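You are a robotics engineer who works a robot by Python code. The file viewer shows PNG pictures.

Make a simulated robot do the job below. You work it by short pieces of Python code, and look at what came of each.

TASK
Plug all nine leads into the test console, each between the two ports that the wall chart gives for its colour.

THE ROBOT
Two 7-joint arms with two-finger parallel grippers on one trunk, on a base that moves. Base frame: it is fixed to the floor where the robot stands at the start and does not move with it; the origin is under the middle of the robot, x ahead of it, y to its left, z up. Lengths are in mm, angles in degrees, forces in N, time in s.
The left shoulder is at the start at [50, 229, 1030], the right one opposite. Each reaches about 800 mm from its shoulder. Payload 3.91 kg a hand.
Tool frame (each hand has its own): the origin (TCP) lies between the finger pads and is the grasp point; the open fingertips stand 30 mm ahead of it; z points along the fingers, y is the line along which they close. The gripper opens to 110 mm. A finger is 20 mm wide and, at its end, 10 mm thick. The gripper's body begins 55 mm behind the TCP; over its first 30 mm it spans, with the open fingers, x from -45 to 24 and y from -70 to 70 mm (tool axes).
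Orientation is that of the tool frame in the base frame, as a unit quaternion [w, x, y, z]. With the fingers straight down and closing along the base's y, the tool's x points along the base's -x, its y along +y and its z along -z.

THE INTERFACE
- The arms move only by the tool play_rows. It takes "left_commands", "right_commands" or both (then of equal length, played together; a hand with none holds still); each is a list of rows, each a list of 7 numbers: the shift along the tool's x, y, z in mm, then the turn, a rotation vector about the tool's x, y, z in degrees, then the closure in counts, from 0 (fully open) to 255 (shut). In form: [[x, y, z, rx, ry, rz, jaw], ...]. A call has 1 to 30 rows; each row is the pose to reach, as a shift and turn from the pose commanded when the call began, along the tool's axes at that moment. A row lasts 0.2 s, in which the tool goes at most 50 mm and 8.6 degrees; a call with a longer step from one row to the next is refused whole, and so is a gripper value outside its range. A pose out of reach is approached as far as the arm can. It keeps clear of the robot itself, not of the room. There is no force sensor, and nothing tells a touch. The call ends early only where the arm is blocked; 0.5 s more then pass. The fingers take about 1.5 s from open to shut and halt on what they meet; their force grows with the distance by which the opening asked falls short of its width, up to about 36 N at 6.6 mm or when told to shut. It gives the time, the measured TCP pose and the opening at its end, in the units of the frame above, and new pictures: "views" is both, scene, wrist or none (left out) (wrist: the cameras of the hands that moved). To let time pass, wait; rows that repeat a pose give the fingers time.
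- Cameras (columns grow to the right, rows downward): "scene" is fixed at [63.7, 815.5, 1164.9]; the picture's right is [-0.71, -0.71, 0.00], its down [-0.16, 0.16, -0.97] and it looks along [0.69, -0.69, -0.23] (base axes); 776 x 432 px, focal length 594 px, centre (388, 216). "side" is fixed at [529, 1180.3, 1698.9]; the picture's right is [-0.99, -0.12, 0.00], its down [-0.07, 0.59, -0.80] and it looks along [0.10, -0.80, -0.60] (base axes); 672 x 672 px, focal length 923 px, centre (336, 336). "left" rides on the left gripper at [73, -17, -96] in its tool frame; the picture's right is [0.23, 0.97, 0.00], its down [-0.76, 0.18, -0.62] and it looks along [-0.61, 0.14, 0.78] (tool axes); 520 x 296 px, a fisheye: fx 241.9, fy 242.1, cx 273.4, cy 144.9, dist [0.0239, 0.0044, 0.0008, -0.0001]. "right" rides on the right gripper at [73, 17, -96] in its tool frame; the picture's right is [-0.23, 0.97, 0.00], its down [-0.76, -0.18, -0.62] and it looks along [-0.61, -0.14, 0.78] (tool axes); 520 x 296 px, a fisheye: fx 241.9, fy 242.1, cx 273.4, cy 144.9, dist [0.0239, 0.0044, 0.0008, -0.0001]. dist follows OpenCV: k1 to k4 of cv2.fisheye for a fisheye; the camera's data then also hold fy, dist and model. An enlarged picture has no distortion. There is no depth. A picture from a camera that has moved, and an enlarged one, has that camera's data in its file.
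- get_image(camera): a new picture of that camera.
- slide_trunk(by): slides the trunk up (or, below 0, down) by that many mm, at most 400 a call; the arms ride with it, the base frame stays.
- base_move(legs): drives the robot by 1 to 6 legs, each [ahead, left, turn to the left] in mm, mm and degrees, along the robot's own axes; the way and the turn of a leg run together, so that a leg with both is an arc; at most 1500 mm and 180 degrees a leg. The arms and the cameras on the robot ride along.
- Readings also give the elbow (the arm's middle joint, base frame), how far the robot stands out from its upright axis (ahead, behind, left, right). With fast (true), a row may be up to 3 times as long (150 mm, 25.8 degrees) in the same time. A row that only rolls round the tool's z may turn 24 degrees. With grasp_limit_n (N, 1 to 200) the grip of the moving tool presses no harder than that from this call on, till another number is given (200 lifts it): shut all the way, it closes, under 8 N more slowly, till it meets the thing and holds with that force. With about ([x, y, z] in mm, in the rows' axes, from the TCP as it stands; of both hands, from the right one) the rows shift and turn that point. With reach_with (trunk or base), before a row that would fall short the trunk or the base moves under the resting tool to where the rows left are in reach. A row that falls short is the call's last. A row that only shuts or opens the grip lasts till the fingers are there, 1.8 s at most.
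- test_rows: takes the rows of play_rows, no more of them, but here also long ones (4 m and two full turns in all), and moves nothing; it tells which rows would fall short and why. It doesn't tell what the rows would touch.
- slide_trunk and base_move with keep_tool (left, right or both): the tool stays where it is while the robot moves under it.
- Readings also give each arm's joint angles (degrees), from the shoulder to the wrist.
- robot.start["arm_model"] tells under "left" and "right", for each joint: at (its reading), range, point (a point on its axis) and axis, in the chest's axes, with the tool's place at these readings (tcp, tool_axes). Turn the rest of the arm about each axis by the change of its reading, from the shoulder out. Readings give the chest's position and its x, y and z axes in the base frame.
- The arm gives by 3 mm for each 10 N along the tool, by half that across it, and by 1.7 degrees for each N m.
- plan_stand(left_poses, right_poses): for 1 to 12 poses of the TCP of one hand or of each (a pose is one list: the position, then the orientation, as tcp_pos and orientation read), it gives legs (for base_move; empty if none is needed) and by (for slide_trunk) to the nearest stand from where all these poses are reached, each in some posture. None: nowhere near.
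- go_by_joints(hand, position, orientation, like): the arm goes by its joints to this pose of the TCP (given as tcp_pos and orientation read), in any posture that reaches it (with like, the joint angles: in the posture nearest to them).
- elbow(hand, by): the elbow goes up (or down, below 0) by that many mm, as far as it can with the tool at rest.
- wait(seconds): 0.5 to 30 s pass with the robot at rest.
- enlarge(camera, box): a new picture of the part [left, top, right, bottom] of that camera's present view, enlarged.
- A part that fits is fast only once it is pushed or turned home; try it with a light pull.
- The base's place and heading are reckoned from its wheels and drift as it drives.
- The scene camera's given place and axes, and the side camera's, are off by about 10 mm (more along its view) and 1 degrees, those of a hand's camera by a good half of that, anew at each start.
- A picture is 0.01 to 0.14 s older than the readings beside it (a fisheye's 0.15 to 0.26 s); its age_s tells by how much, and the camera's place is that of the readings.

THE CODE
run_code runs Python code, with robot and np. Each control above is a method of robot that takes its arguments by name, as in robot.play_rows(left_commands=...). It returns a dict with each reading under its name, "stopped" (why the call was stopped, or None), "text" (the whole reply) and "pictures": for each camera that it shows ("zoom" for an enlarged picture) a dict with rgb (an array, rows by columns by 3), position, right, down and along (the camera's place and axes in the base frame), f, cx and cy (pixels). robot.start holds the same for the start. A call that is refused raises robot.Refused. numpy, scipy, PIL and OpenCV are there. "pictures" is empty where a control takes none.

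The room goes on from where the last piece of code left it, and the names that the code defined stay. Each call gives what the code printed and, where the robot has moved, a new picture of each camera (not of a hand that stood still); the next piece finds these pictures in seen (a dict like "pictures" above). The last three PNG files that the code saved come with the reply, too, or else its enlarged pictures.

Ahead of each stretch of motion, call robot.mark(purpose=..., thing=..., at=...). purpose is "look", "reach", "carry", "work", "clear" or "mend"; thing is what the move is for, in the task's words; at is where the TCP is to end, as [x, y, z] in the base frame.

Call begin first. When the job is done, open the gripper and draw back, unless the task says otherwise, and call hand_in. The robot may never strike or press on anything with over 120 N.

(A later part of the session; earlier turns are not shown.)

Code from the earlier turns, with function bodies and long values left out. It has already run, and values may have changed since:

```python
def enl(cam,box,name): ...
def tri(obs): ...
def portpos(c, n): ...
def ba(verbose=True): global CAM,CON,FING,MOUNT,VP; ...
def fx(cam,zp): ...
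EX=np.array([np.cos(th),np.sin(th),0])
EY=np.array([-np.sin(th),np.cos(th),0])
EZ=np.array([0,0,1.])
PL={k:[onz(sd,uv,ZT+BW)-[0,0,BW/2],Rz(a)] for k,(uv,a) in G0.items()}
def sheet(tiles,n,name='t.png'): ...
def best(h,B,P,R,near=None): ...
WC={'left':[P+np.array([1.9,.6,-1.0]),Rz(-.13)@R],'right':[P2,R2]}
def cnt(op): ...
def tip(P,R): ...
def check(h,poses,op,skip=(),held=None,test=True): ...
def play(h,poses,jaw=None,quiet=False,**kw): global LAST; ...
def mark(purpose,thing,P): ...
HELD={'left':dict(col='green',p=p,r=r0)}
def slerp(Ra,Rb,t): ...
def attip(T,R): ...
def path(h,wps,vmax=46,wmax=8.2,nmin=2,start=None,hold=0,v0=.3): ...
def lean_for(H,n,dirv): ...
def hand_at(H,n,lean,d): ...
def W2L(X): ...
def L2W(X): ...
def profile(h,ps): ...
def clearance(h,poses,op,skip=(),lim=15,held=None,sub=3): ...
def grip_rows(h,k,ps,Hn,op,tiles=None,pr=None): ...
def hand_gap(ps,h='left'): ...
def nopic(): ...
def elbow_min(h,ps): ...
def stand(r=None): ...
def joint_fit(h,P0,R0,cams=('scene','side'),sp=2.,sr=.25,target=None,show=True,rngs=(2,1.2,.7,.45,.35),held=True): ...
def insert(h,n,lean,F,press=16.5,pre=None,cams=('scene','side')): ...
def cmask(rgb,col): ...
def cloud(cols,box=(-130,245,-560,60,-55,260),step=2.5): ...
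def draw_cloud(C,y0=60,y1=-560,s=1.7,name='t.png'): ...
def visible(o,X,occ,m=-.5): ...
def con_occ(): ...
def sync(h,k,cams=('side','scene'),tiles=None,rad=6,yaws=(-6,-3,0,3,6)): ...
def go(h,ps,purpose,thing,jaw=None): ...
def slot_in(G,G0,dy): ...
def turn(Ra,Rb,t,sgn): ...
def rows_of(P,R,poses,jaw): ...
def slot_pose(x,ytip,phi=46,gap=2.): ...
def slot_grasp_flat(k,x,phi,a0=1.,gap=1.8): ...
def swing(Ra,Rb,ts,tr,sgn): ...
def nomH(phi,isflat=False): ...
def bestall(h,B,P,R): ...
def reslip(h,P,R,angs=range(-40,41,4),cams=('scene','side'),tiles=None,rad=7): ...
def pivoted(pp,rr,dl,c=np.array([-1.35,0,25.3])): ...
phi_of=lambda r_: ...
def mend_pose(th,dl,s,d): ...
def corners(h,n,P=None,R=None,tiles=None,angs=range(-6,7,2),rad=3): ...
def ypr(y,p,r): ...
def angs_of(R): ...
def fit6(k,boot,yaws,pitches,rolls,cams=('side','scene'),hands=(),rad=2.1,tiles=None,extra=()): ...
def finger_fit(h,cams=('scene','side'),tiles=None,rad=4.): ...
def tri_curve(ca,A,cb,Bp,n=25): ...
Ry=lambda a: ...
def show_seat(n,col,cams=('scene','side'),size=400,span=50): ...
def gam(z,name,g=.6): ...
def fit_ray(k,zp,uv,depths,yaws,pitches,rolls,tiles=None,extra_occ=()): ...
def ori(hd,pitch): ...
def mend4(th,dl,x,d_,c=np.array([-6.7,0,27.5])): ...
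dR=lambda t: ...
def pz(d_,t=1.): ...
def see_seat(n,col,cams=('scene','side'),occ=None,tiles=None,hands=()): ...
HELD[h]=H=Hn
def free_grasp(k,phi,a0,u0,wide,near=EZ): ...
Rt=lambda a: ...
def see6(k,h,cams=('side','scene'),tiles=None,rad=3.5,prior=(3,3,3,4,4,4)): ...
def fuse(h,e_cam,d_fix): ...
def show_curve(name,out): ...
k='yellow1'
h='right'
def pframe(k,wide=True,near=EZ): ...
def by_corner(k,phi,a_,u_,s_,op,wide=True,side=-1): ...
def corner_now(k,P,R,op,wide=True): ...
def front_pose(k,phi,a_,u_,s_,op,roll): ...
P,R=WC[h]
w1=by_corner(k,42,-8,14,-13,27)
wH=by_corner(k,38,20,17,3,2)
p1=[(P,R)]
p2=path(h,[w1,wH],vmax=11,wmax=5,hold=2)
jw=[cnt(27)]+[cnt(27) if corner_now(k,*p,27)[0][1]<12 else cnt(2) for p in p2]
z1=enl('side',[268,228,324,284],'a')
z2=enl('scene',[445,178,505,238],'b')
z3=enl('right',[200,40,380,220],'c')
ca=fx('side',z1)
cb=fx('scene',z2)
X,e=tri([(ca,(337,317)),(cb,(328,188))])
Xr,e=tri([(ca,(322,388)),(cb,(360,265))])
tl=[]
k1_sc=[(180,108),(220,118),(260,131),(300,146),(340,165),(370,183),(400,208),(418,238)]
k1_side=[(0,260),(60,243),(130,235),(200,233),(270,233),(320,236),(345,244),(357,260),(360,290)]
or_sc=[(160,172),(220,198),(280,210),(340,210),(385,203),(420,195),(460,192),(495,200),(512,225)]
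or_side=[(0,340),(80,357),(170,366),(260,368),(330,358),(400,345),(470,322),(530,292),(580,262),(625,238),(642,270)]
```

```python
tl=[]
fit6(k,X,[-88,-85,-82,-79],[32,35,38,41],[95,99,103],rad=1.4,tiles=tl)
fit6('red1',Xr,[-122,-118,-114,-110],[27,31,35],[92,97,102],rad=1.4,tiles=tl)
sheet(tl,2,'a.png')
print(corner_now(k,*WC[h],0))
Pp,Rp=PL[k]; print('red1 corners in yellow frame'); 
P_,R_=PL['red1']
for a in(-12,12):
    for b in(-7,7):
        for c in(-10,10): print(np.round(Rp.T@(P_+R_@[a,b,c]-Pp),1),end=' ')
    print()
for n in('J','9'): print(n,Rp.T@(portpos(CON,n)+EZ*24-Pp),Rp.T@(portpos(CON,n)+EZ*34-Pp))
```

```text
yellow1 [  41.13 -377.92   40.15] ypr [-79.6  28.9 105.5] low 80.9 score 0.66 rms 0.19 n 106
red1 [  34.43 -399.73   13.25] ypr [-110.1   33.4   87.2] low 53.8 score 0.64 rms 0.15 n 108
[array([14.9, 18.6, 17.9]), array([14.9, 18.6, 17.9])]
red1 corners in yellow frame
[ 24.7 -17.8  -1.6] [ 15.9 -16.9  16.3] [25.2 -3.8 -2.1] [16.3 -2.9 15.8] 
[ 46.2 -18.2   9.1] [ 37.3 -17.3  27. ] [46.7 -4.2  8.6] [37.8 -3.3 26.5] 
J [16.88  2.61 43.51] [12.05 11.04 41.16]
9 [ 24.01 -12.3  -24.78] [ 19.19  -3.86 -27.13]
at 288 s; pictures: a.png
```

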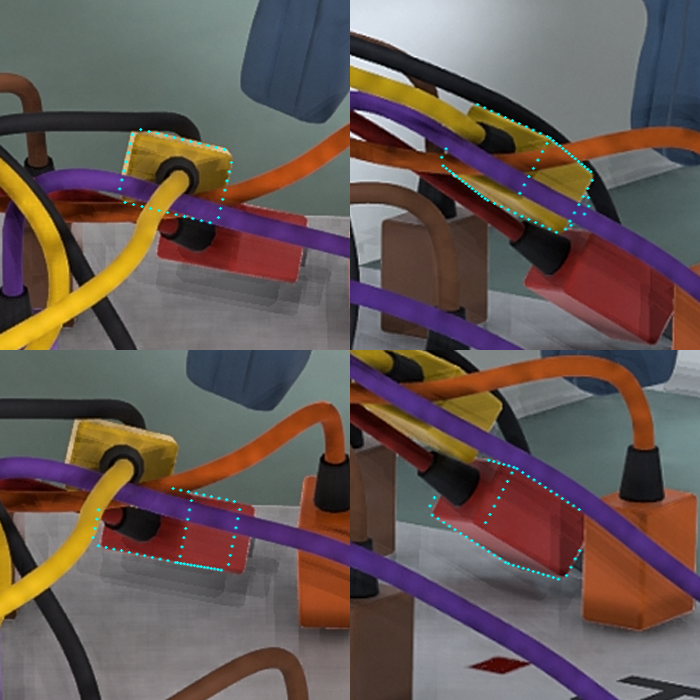

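```python
WC[h][0]=WC[h][0]+np.array([.4,1.2,-.8])
wps=[by_corner(k,39,25,7,16,0),by_corner(k,40,27,1.5,10,0),by_corner(k,40,26.5,1.5,0.5,0),by_corner(k,40,23,2.5,0,0)]
ps=path(h,wps,vmax=8,wmax=5,hold=2)
jw=[cnt(25) if corner_now(k,*p,0)[0][2]<5 else 255 for p in ps]
for p,j in zip(ps,jw): print(corner_now(k,*p,110*(1-j/255)))
check(h,[p for p,j in zip(ps,jw) if j==255],0,test=False); check(h,[p for p,j in zip(ps,jw) if j<255],25,test=False)
```

```text
[array([14.8, 17.3, 17.9]), array([14.8, 17.3, 17.9])]
[array([16. , 17.4, 18.4]), array([16. , 17.4, 18.4])]
[array([18. , 16.4, 18.9]), array([18. , 16.4, 18.9])]
[array([20.8, 13.3, 18.6]), array([20.8, 13.3, 18.6])]
[array([24.7,  7.5, 16.3]), array([24.7,  7.5, 16.3])]
[array([26.8,  2.3, 11.7]), array([26.8,  2.3, 11.7])]
[array([27.2,  1. , -7.9]), array([27.2,  1. , 17.1])]
[array([ 26.1,   1.7, -12.1]), array([26.1,  1.7, 12.9])]
[array([ 23.8,   2.3, -12.4]), array([23.8,  2.3, 12.6])]
[array([ 23. ,   2.5, -12.5]), array([23. ,  2.5, 12.5])]
[array([ 23. ,   2.5, -12.5]), array([23. ,  2.5, 12.5])]
[array([ 23. ,   2.5, -12.5]), array([23. ,  2.5, 12.5])]
6 rows; ik: min margin 22, max step 4, end [  98   54 -114  119   69  -77  -19], none at []
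  clear: {('finger', 'plugJ'): (5.8, 3), ('finger', 'yellow1'): (8.0, 5), ('finger', 'yellow1n'): (2.8, 5), ('finger', 'red1'): (5.2, 5)}
6 rows; ik: min margin 27, max step 15, end [  98   53 -113  117   70  -77  -20], none at []
  clear: {('finger', 'plugJ'): (7.4, 0), ('finger', 'plug9'): (0.4, 1), ('finger', 'yellow1'): (5.9, 3), ('finger', 'yellow1n'): (2.6, 0), ('finger', 'red1'): (3.9, 0), ('finger', 'red1n'): (14.6, 0)}
at 288 s; pictures: none, as the robot has not moved
```

```python
wps=[by_corner(k,39,24,7.5,16,0),by_corner(k,40,26,2.2,10,0),by_corner(k,40,25,2.5,1.5,0),by_corner(k,40,21,3.5,1,0)]
ps=path(h,wps,vmax=8,wmax=5,hold=2)
jw=[cnt(24) if corner_now(k,*p,0)[0][2]<5 else 255 for p in ps]
print(clearance(h,[p for p,j in zip(ps,jw) if j<255],24))
mark('mend','yellow lead',ps[-1][0]); play(h,ps,jw)
z1=enl('side',[268,228,324,284],'a'); gam(z1,'a',.6)
z2=enl('scene',[445,178,505,238],'b'); gam(z2,'b',.6)
z3=enl('right',[215,70,355,210],'c'); gam(z3,'c',.55)
```

```text
{('finger', 'plugJ'): (7.7, 0), ('finger', 'plug9'): (2.2, 1), ('finger', 'yellow1'): (4.4, 3), ('finger', 'yellow1n'): (2.1, 0), ('finger', 'red1'): (4.8, 0)}
t 290.1 read-cmd [ 0.12 -1.42  1.47] [0.26 0.27 0.41] open 24.1 q [ 100   53 -115  117   71  -76  -20] elb [ 576 -342 1213] chest z 1185.7
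at 290 s; pictures: scene, right, side, a.png, b.png, c.png
```

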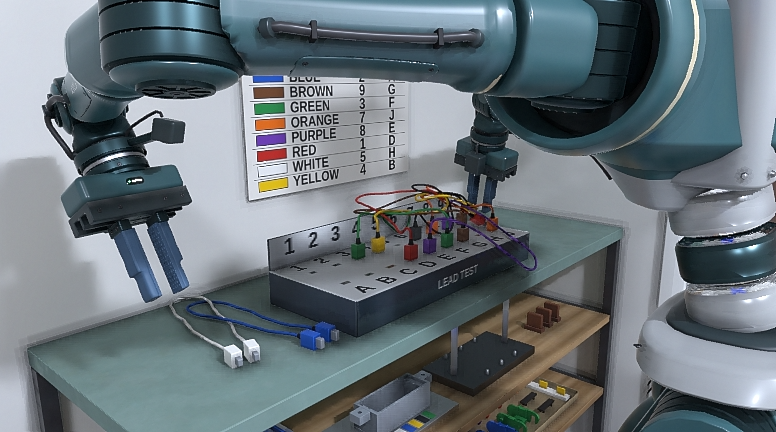

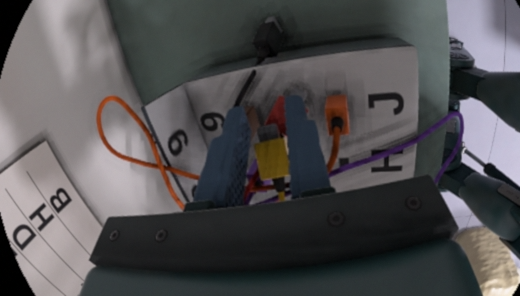

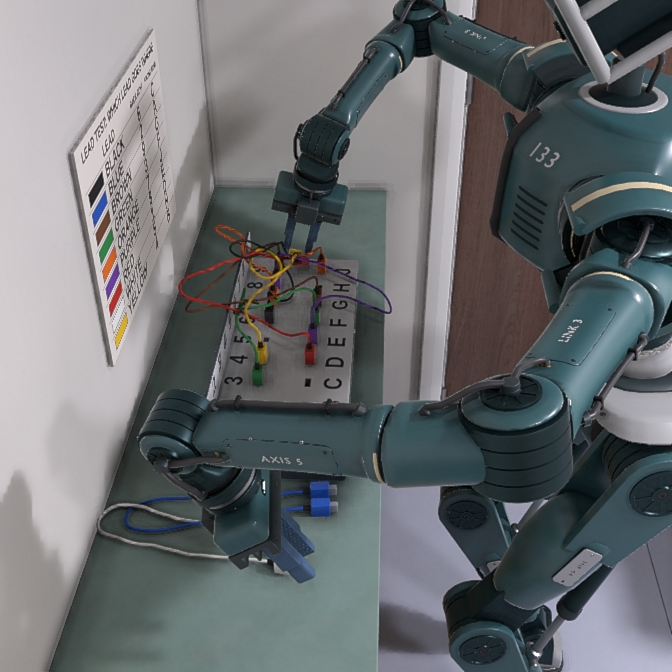

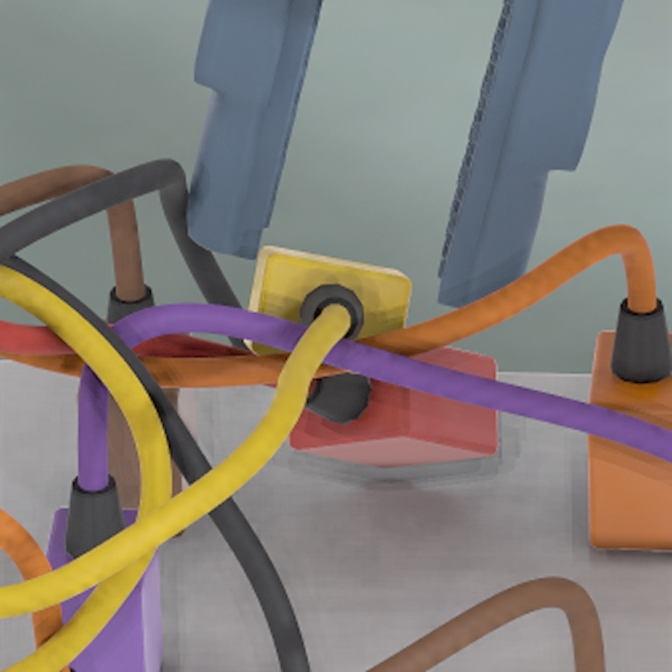

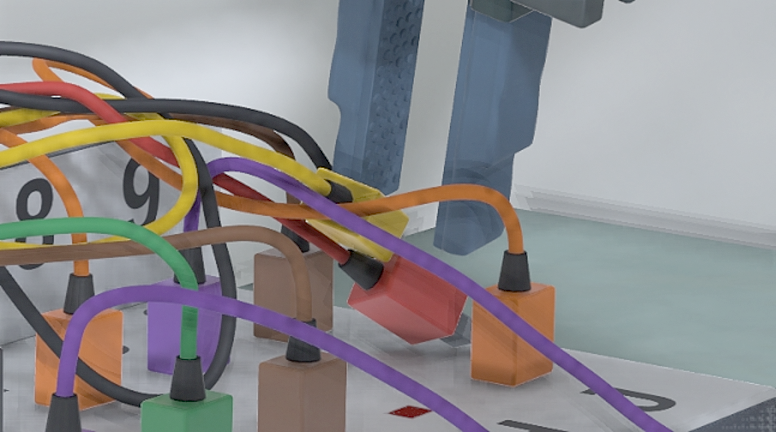

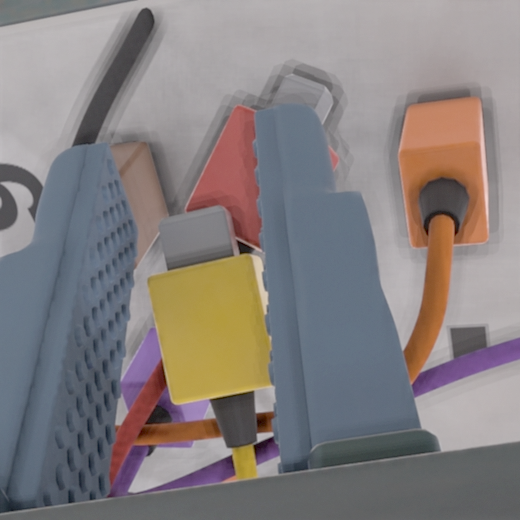

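```python
tl=[]
d=finger_fit(h)
f_,hh=see6(k,h,tiles=tl,rad=2.1,prior=(3,3,3,5,5,5))
sheet(tl,3,'a.png')
print(corner_now(k,*WC[h],24))
```

```text
fingers seen - cmd [-0.51  0.68  0.27] score 103.1 of 188
yellow1 moved [ 0.84 -0.28  0.11] [-2.31  1.35 -0.19] score 0.65 rms 0.17 n 106
  hand sees it off by (tool axes) [ 0.25 -0.08  0.75] [1.14 0.93 0.05] score 0.91 rms 0.07 n 51
[array([ 21. ,   3.5, -11. ]), array([21. ,  3.5, 13. ])]
at 290 s; pictures: a.png
```

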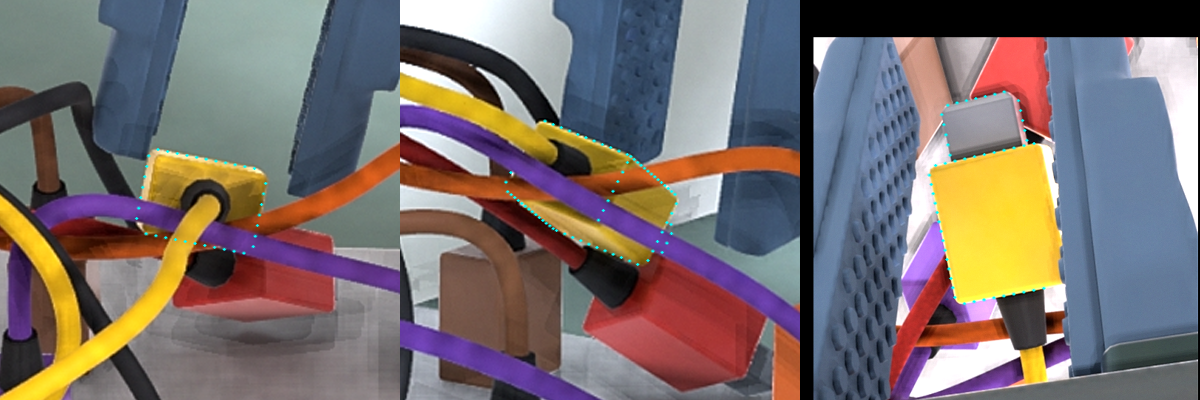

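```python
PL[k]=[f_[0],slerp(f_[1],hh[1],.5)]
G,Hn=free_grasp(k,44,1.5,-2,True)
ps=path(h,[by_corner(k,41,15,2,-12,24),G],vmax=8,wmax=5,hold=2)
for p in ps: print(corner_now(k,*p,24))
print(clearance(h,ps,24))
go(h,ps,'reach','yellow lead')
z1=enl('side',[268,228,324,284],'a'); gam(z1,'a',.6)
z2=enl('scene',[445,178,505,238],'b'); gam(z2,'b',.6)
z3=enl('right',[215,70,355,210],'c'); gam(z3,'c',.55)
```

```text
[array([ 19.3,   3.6, -10.7]), array([19. ,  3.3, 13.3])]
[array([ 14.8,   1.9, -12. ]), array([14.8,  1.9, 12. ])]
[array([  8.2,  -1.3, -12.4]), array([ 8.2, -1.3, 11.6])]
[array([  1.6,  -4.8, -12.4]), array([ 1.6, -4.8, 11.6])]
[array([ -2.5,  -7.1, -12.2]), array([-2.5, -7.1, 11.8])]
[array([ -4.7,  -8.3, -12.1]), array([-4.7, -8.3, 11.9])]
[array([ -5.4,  -8.7, -12. ]), array([-5.4, -8.7, 12. ])]
[array([ -5.4,  -8.7, -12. ]), array([-5.4, -8.7, 12. ])]
[array([ -5.4,  -8.7, -12. ]), array([-5.4, -8.7, 12. ])]
{('finger', 'plugJ'): (12.9, 0), ('finger', 'plug9'): (5.7, 0), ('finger', 'yellow1'): (1.5, 2), ('finger', 'yellow1n'): (4.2, 0), ('finger', 'red1'): (5.1, 2)}
t 292.0 read-cmd [-0.68 -3.04  1.15] [0.42 0.19 0.12] open 24.1 q [ 100   45 -114  116   72  -81  -16] elb [ 601 -310 1219] chest z 1185.7
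at 292 s; pictures: scene, right, side, a.png, b.png, c.png
```

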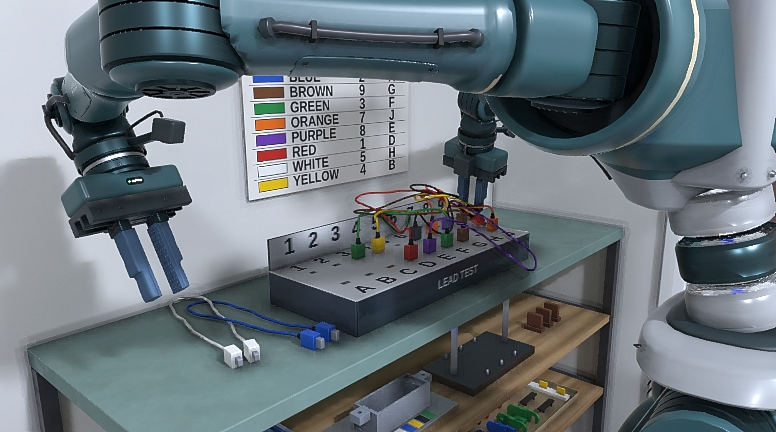

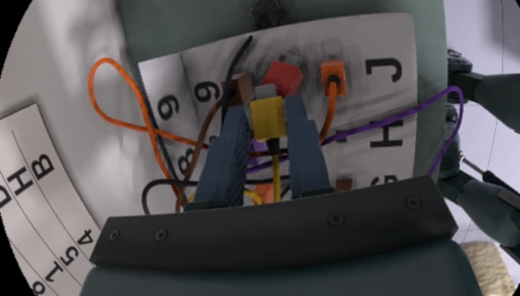

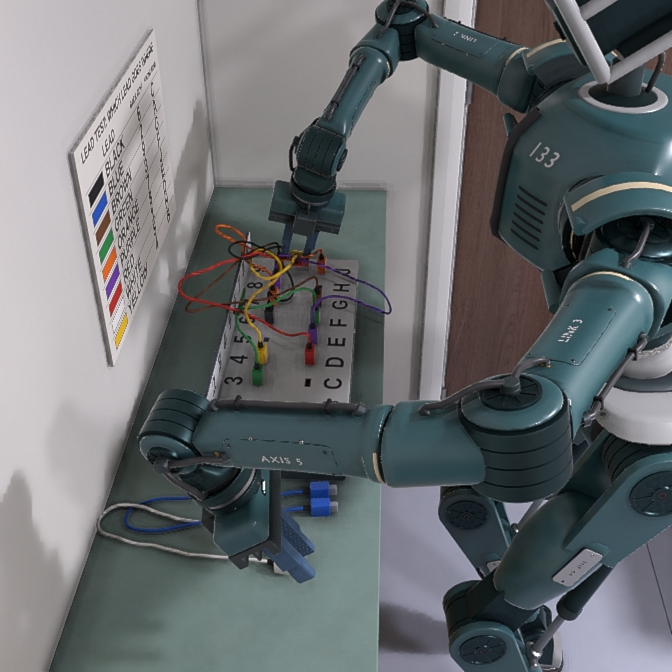

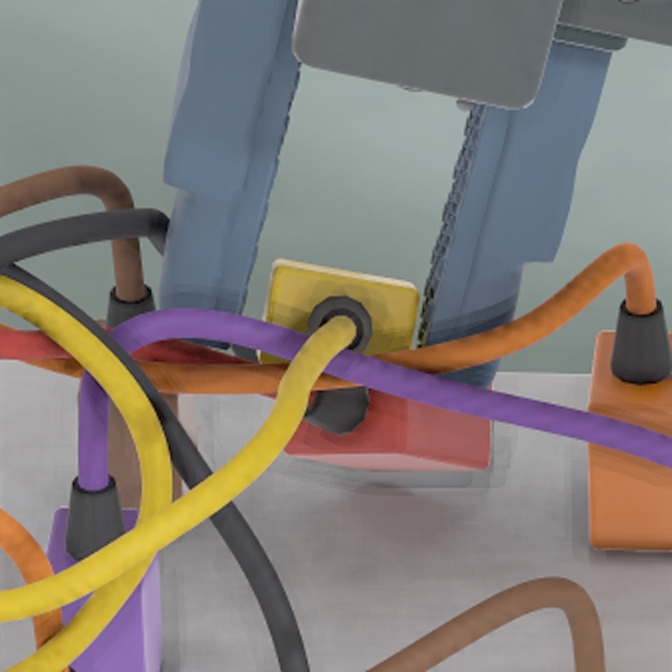

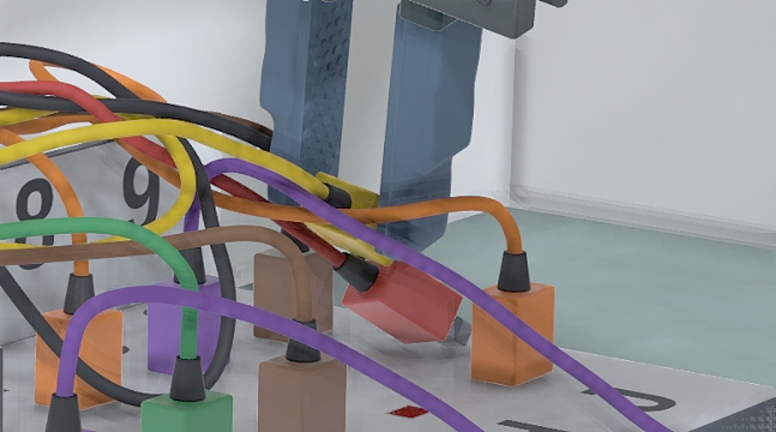

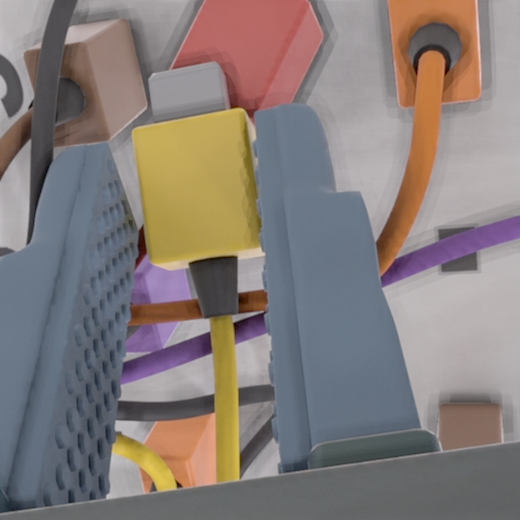

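```python
tl=[]
d=finger_fit(h)
f_,hh=see6(k,h,tiles=tl,rad=2.8,prior=(3,3,3,5,5,5))
sheet(tl,3,'a.png')
old=PL[k]; PL[k]=[f_[0],f_[1]]; print('fixed',corner_now(k,WC[h][0]+d,WC[h][1],24)); PL[k]=list(hh); print('hand',corner_now(k,*WC[h],24)); 
print('phi',np.degrees(np.arcsin(WC[h][1][:,2]@f_[1][:,0])),np.degrees(np.arcsin(WC[h][1][:,2]@hh[1][:,0]))); PL[k]=old
```

```text
fingers seen - cmd [-1.59  0.16  1.99] score 74.8 of 180
yellow1 moved [-2.18  2.66 -1.01] [-0.59 -1.01 -1.05] score 0.78 rms 0.16 n 73
  hand sees it off by (tool axes) [-0.77 -1.27  1.4 ] [0.52 0.08 0.89] score 0.95 rms 0.06 n 49
fixed [array([ -4.8,  -5. , -13.2]), array([-4.4, -5.3, 10.8])]
hand [array([ -3.9,  -5.4, -13. ]), array([-3.5, -5.4, 11. ])]
phi 45.03929253649468 44.15339079641739
at 292 s; pictures: a.png
```

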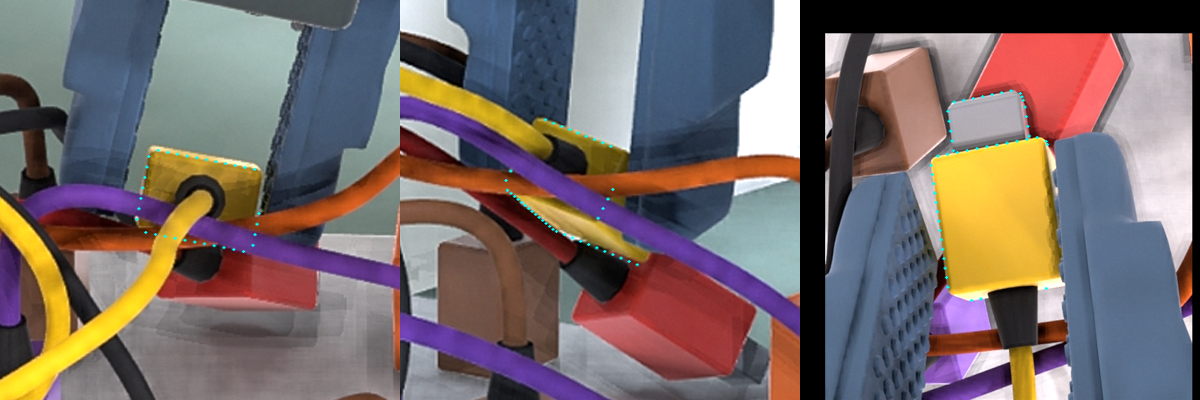

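```python
PL[k]=list(hh)
G,Hn=free_grasp(k,44.5,1.8,-3,True); Hn=free_grasp(k,44.5,2.2,-1.5,True)[1]
ps=path(h,[G],vmax=4,nmin=2); print(len(ps))
tl=[]; grip_rows(h,k,ps,Hn,24,tiles=tl,pr=(1.5,1.5,.15,.3,.3,2))
H=HELD[h]; print('phi',phi_of(H) if 'phi_of' in globals() else None, H['p'])
z1=enl('side',[268,228,324,284],'a'); gam(z1,'a',.6)
z2=enl('scene',[445,178,505,238],'b'); gam(z2,'b',.6)
sheet(tl,1,'c.png')
```

```text
4
t 293.5 read-cmd [ 0.05 -1.91  1.6 ] [-0.04 -0.01  0.11] open 18.7 q [  99   44 -114  115   72  -82  -15] elb [ 608 -306 1216] chest z 1185.7
in hand: off [-0.87 -1.   -0.15] [ 0.01  0.32 -3.59] sd [0.13 0.41 0.11 0.29 0.23 0.78] rms 0.08 n 39
Traceback (most recent call last):
  File "code218", line 5, in <module>
    H=HELD[h]; print('phi',phi_of(H) if 'phi_of' in globals() else None, H['p'])
                           ~~~~~~^^^
  File "code136", line 3, in <lambda>
    phi_of=lambda r_:np.degrees(np.arctan2(r_[2,0],r_[0,0]))
                                           ~~^^^^^
KeyError: (2, 0)
at 294 s; pictures: scene, right, side, 1246_zoom.png
```

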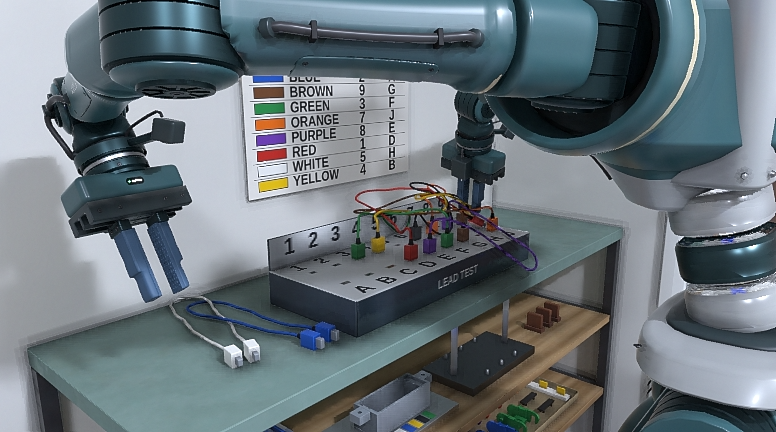

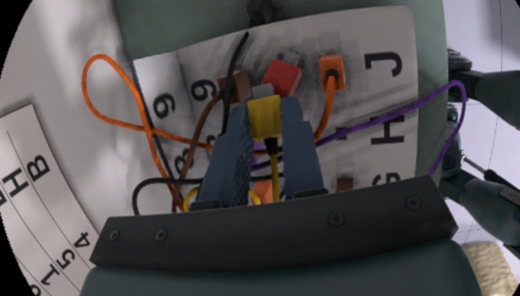

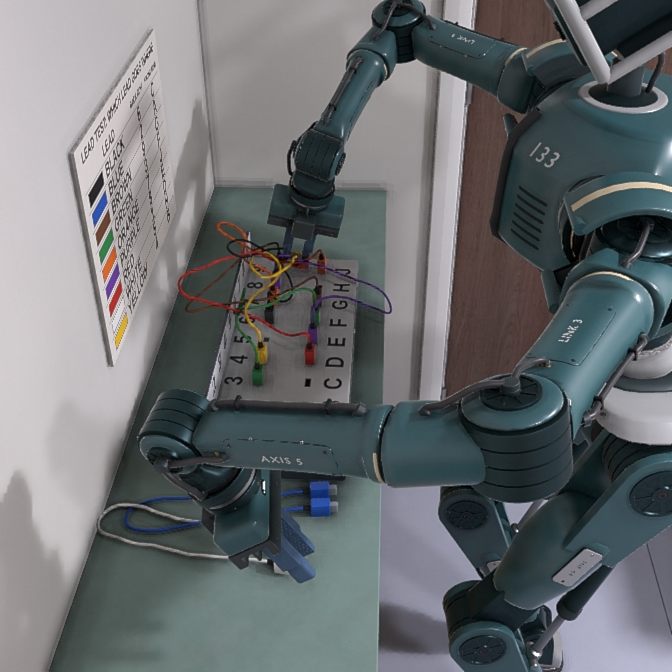

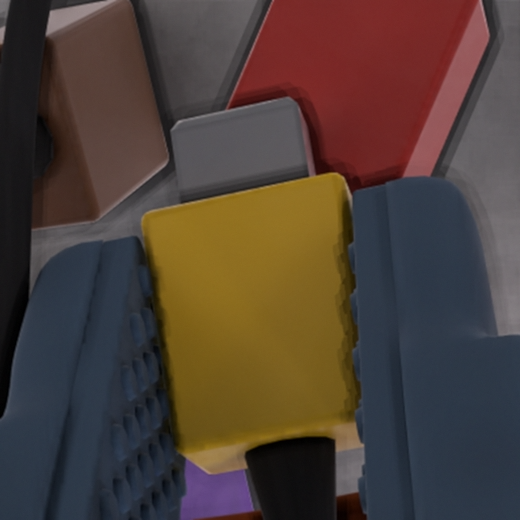

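```python
H=HELD[h]
def pads(H):
    a=H['r'][:,0]; u=H['r'][:,1] if H['w']>17 else H['r'][:,2]; u=u*np.sign(u[0])
    return 'phi %.1f'%phi_of(H['r']),[np.round([(np.array([x,0,30])-H['p'])@v for v in(a,u)],1) for x in(-9.62,9.62)]
print(pads(H))
z1=enl('side',[268,228,324,284],'a'); gam(z1,'a',.6)
z2=enl('scene',[445,178,505,238],'b'); gam(z2,'b',.6)
z3=enl('side',[170,200,400,430],'c'); gam(z3,'c',.7)
```

```text
('phi 48.1', [array([-3.3, -7.5]), array([9.5, 6.9])])
at 294 s; pictures: a.png, b.png, c.png
```

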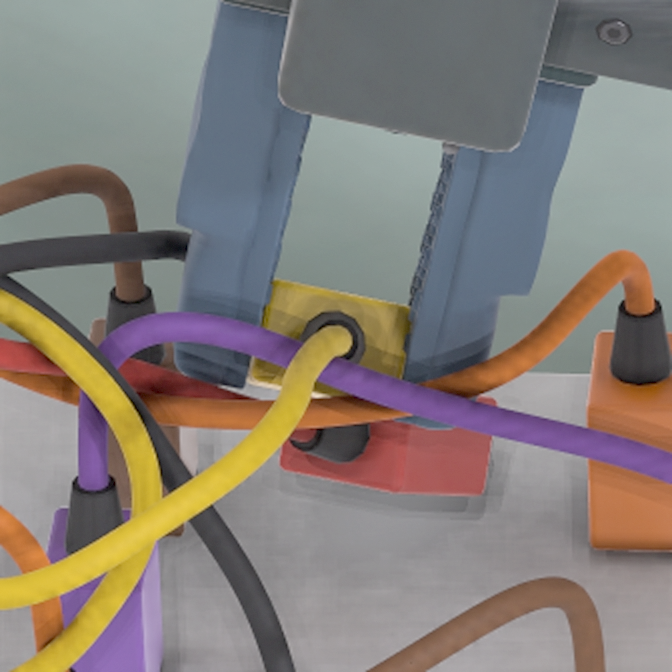

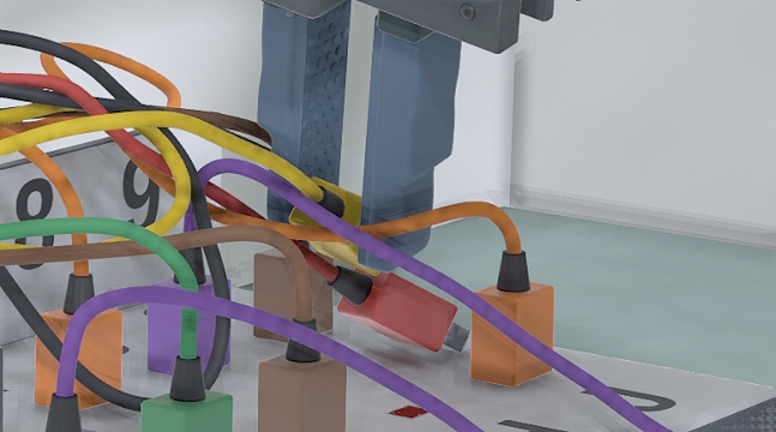

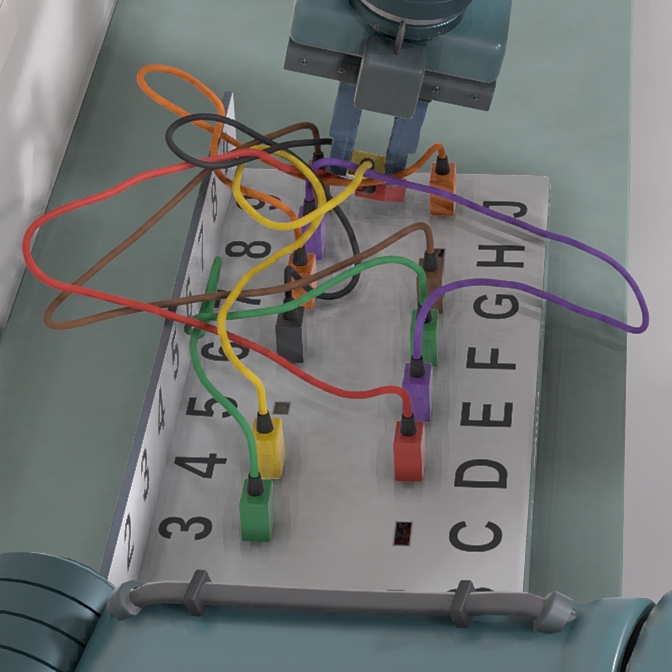

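```python
P,R=WC[h]; l=lean_for(H,'B',-EX); HV=hand_at(H,'B',l,-7); RB=HV[1]
T0=W2L(tip(P,R)); print(T0, W2L(tip(*HV)))
w1=attip(tip(P,R)-R[:,2]*22+EZ*18-EY*2,R)
w2=attip(L2W([18,-345,112]),slerp(R,RB,.25))
w3=attip(L2W([5,-230,122]),slerp(R,RB,.65))
w4=attip(L2W([-2,-120,100]),slerp(R,RB,.95))
w5=attip(L2W([-2,-56,60]),RB)
ps=path(h,[w1,w2,w3,w4,w5,HV],vmax=36)
check(h,ps,19,held=(H['p'],H['r'])); profile(h,ps); print(elbow_min(h,ps))
print([np.round(W2L(tip(*p))).astype(int).tolist() for p in ps])
```

```text
[  42.11 -375.18   34.61] [  0.31 -48.97  25.9 ]
19 rows; ik: min margin 13, max step 13, end [  85   -8 -109  103   43  -92  119], none at []
  clear: {('plug', 'plug9'): (8.5, 0), ('plug', 'red1'): (6.0, 0), ('plug', 'console'): (7.0, 18)}
  test: every row is in reach
28/198 27/196 24/184 21/173 18/161 16/149 14/136 13/124 13/111 13/97 14/83 15/70 18/57 23/47 21/41 17/38 17/39 16/39 16/40
-331.0090409794145
[[41, -375, 45], [38, -372, 68], [30, -364, 94], [24, -357, 104], [19, -348, 111], [15, -334, 115], [12, -313, 118], [10, -289, 120], [7, -261, 121], [5, -233, 122], [3, -207, 121], [1, -181, 116], [-1, -152, 110], [-2, -118, 99], [-2, -86, 85], [-2, -58, 63], [-1, -51, 42], [0, -49, 30], [0, -49, 26]]
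at 294 s; pictures: scene, side
```

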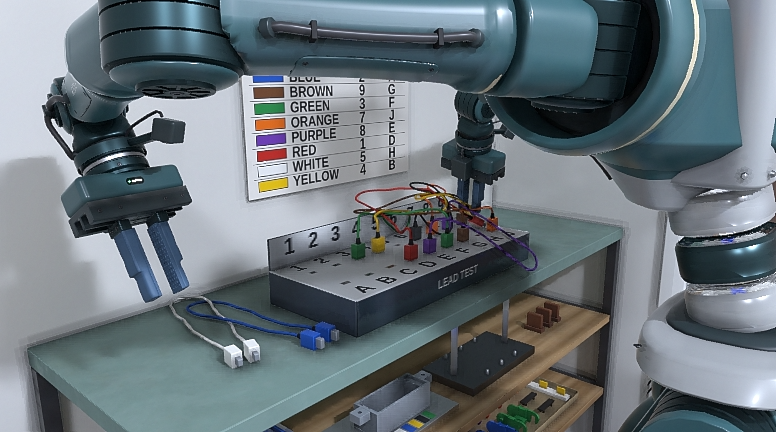

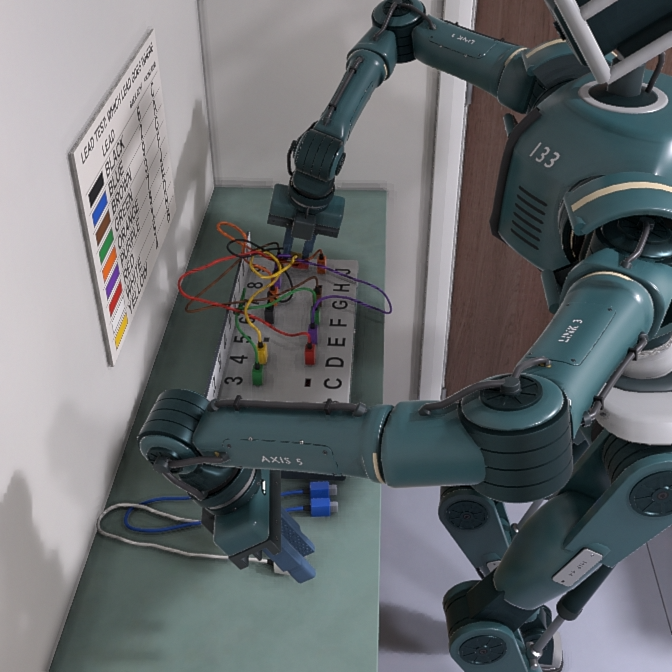

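```python
best_=None
for f2,f3,f4 in((.25,.65,.9),(.12,.45,.75),(.05,.3,.65),(.35,.8,1.)):
    w2=attip(L2W([20,-345,112]),slerp(R,RB,f2)); w3=attip(L2W([8,-250,122]),slerp(R,RB,f3)); w4=attip(L2W([2,-160,112]),slerp(R,RB,f4))
    q=path(h,[w1,w2,w3,w4],vmax=36,hold=1); B0=stand(); m=min(best(h,B0,*p)[0] for p in q); print(f2,m,len(q))
    if best_ is None or m>best_[0]+2: best_=(m,q)
ps=best_[1]; print(hand_gap(ps+[HV],'right'))
go(h,ps,'carry','yellow lead')
z3=enl('side',[170,180,420,430],'a'); gam(z3,'a',.7)
z2=enl('scene',[340,130,540,280],'b'); gam(z2,'b',.7)
```

```text
0.25 12.004363662032034 17
0.12 17.37253935908018 15
0.05 21.748672308898946 14
0.35 8.500811973157766 18
237.0917198467056
t 296.6 read-cmd [ 0.07 -2.95  1.23] [0.37 0.2  0.07] open 18.7 q [ 101   18 -100  122   67  -85   75] elb [ 661 -178 1237] chest z 1181.4
at 297 s; pictures: scene, right, side, a.png, b.png
```

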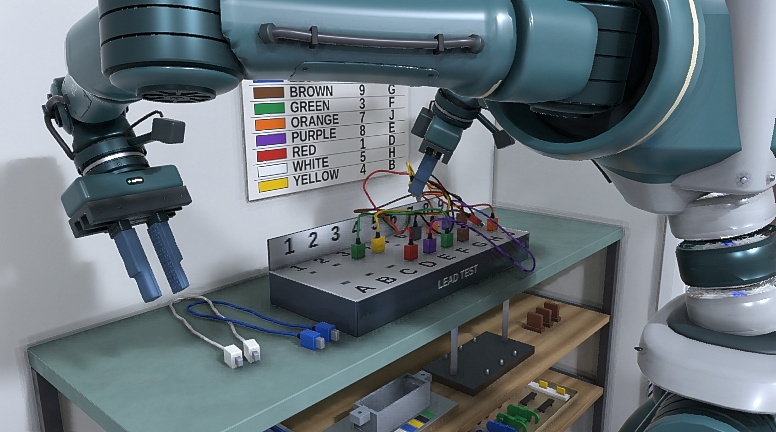

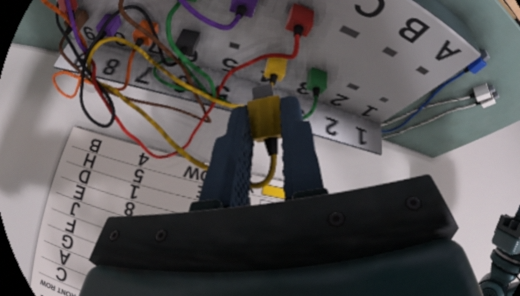

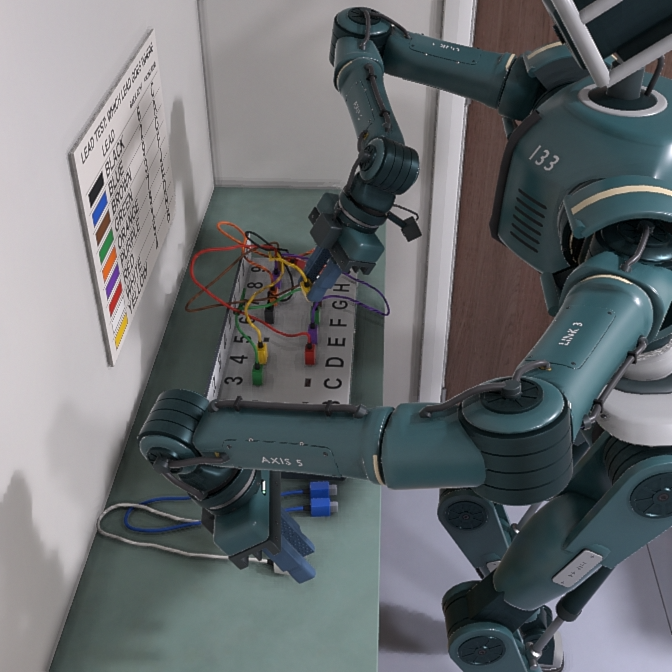

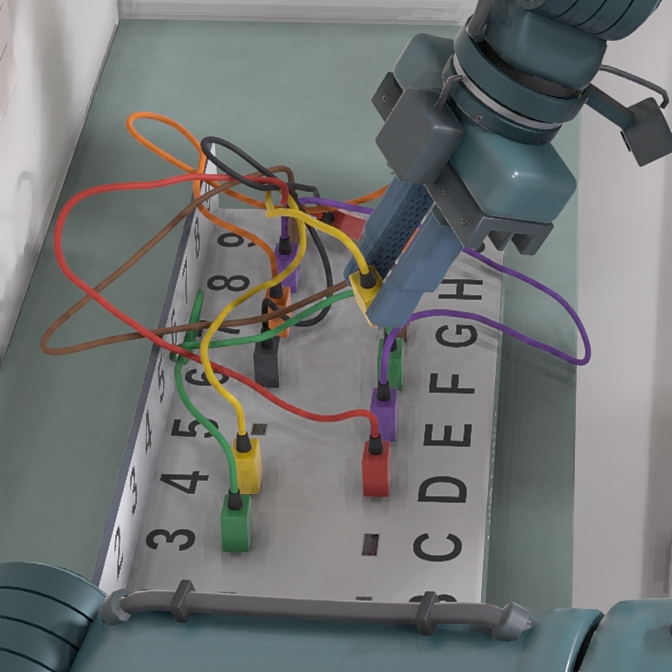

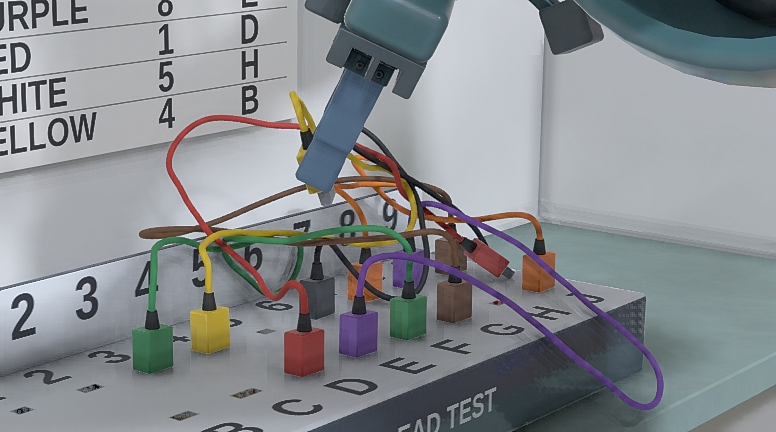

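```python
HV=hand_at(H,'B',l,-8); P,R=WC[h]
ps=path(h,[attip(L2W([-1,-90,84]),slerp(R,RB,.7)),attip(L2W([-1,-54,54]),RB),HV],vmax=26,hold=3)
check(h,ps,19,held=(H['p'],H['r']))
go(h,ps,'carry','yellow lead')
z3=enl('side',[170,180,420,430],'a'); gam(z3,'a',.7)
z2=enl('scene',[340,150,540,300],'b'); gam(z2,'b',.7)
```

```text
13 rows; ik: min margin 16, max step 9, end [  83   -7 -106  103   41  -94  116], none at []
  clear: {('plug', 'console'): (8.0, 9)}
  test: every row is in reach
t 299.4 read-cmd [-0.45 -1.06  0.86] [0.05 0.13 0.3 ] open 18.8 q [  86   -8 -109  104   43  -92  118] elb [ 659  -41 1158] chest z 1185.8
at 300 s; pictures: scene, right, side, a.png, b.png
```

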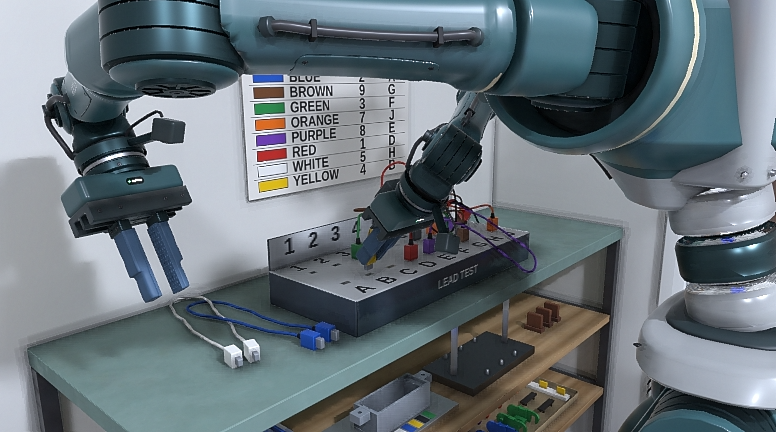

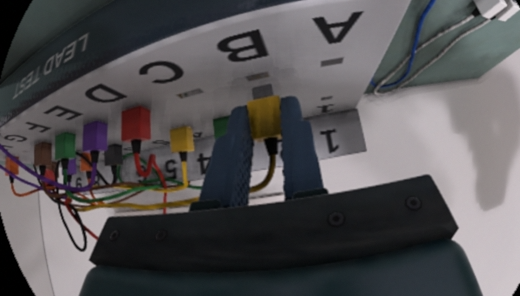

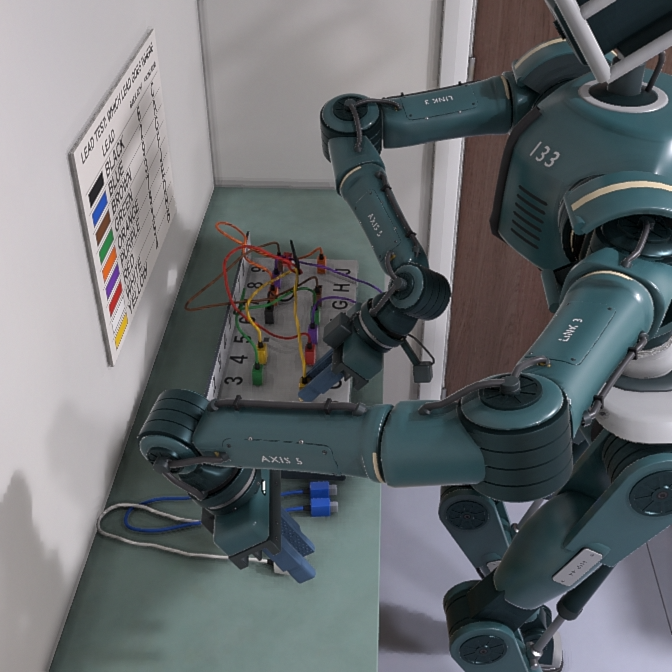

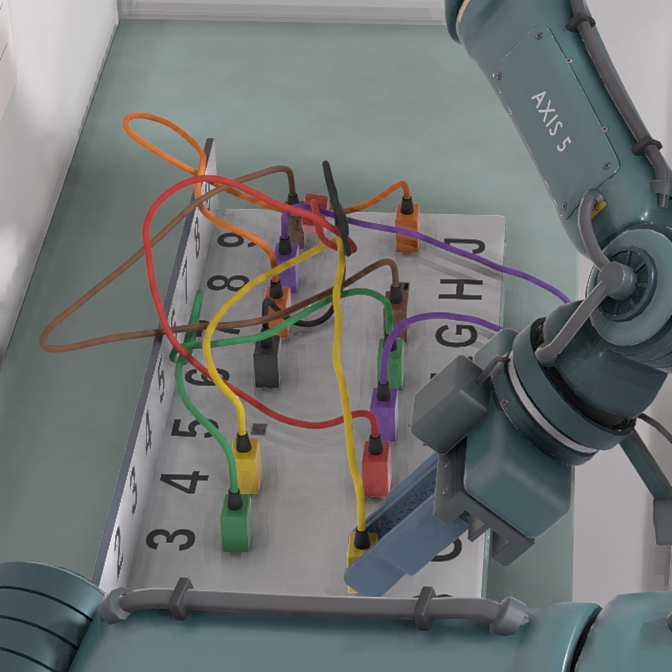

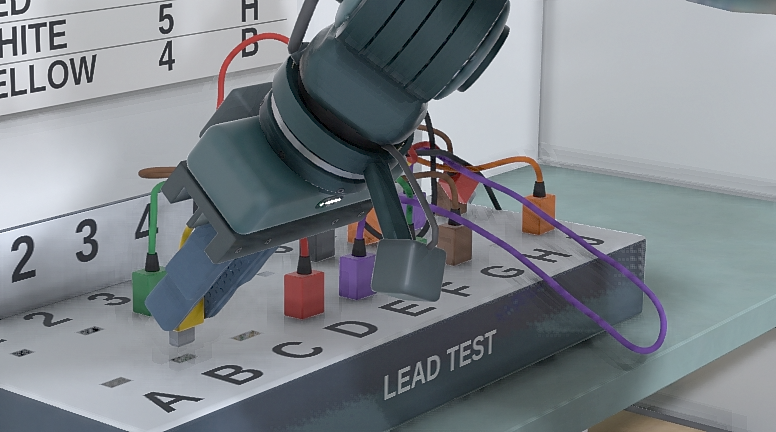

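```python
F=joint_fit(h,*WC[h],cams=('scene',),target='B',rngs=(3,2,1.2,.7,.45,.35))
```

```text
blobs 1ABC 0.03 edges 3:1/0.11 4:3/0.16 6:3/0.14 D:4/0.15 E:3/0.14 F:4/0.14 G:4/0.14 hand:35/0.11 scene:38/0.10
hand-cmd [-1.11  2.19  0.53] [0.02 0.11 0.36] slip [-0.23  0.24 -0.   -0.14  0.39 -0.88]
NOSE [-0.95  2.25  8.73] sd [0.16 0.11 0.08]
at 300 s; pictures: t.png
```

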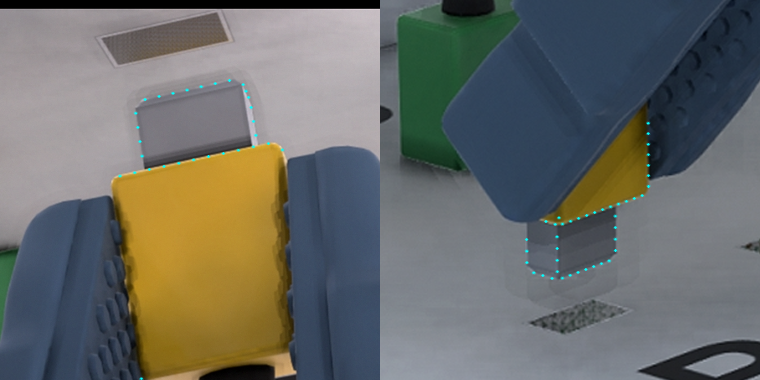

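```python
F2=insert(h,'B',l,F,cams=('scene',))
```

```text
t 303.0 read-cmd [ 1.49 -3.15 -1.2 ] [ 0.22  0.21 -0.17] open 18.7 q [  83   -7 -110  102   41  -90  119] elb [ 656  -44 1143] chest z 1185.7
blobs 1AC 0.03 edges 4:3/0.16 6:2/0.13 D:4/0.16 E:3/0.17 F:3/0.16 G:4/0.13 hand:10/0.05 scene:7/0.08
hand-cmd [-0.15 -0.51 -1.78] [ 0.27  0.17 -0.06] slip [ 0.26 -0.49 -0.02  0.01 -0.02  0.32]
NOSE [  0.07  -0.33 -10.08] sd [0.38 0.16 0.14]
SEATED, HOLDS
at 303 s; pictures: scene, right, side, t.png
```

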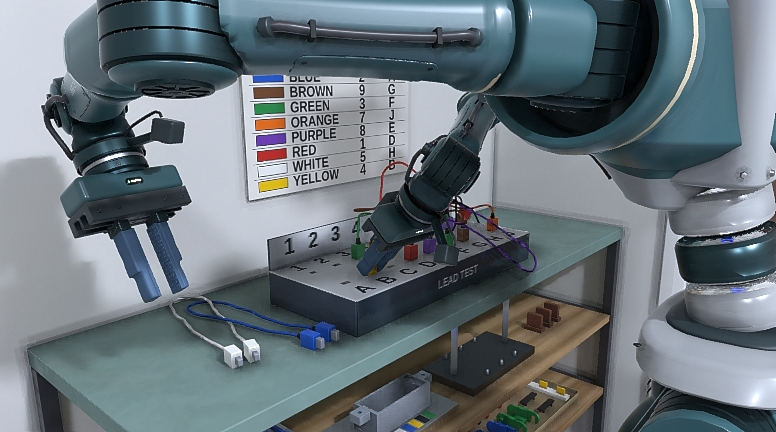

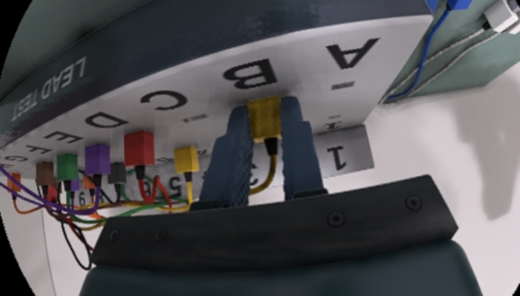

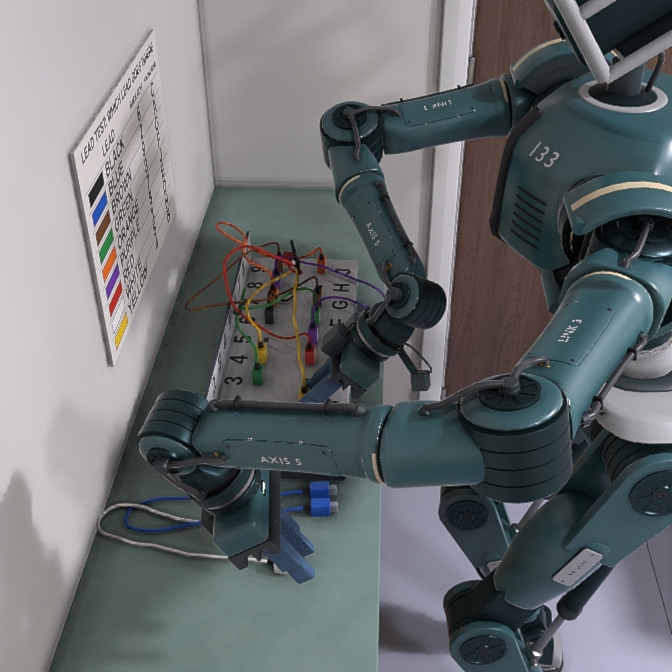

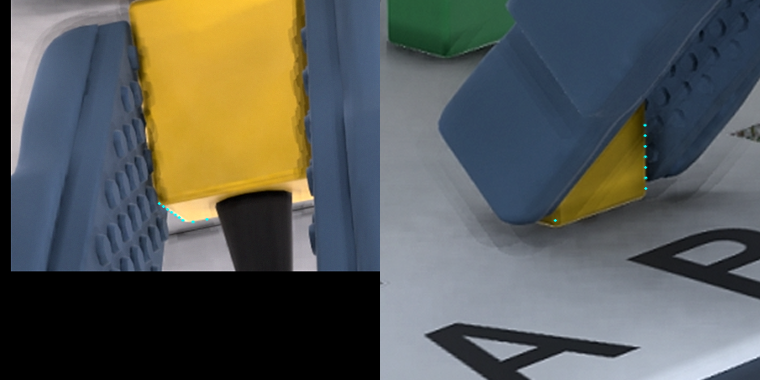

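```python
z1=enl('side',[240,225,340,325],'a'); gam(z1,'a',.6)
z2=enl('scene',[440,185,510,245],'b'); gam(z2,'b',.55)
z3=enl('right',[0,120,130,270],'c'); gam(z3,'c',.55)
```

```text
at 303 s; pictures: a.png, b.png, c.png
```

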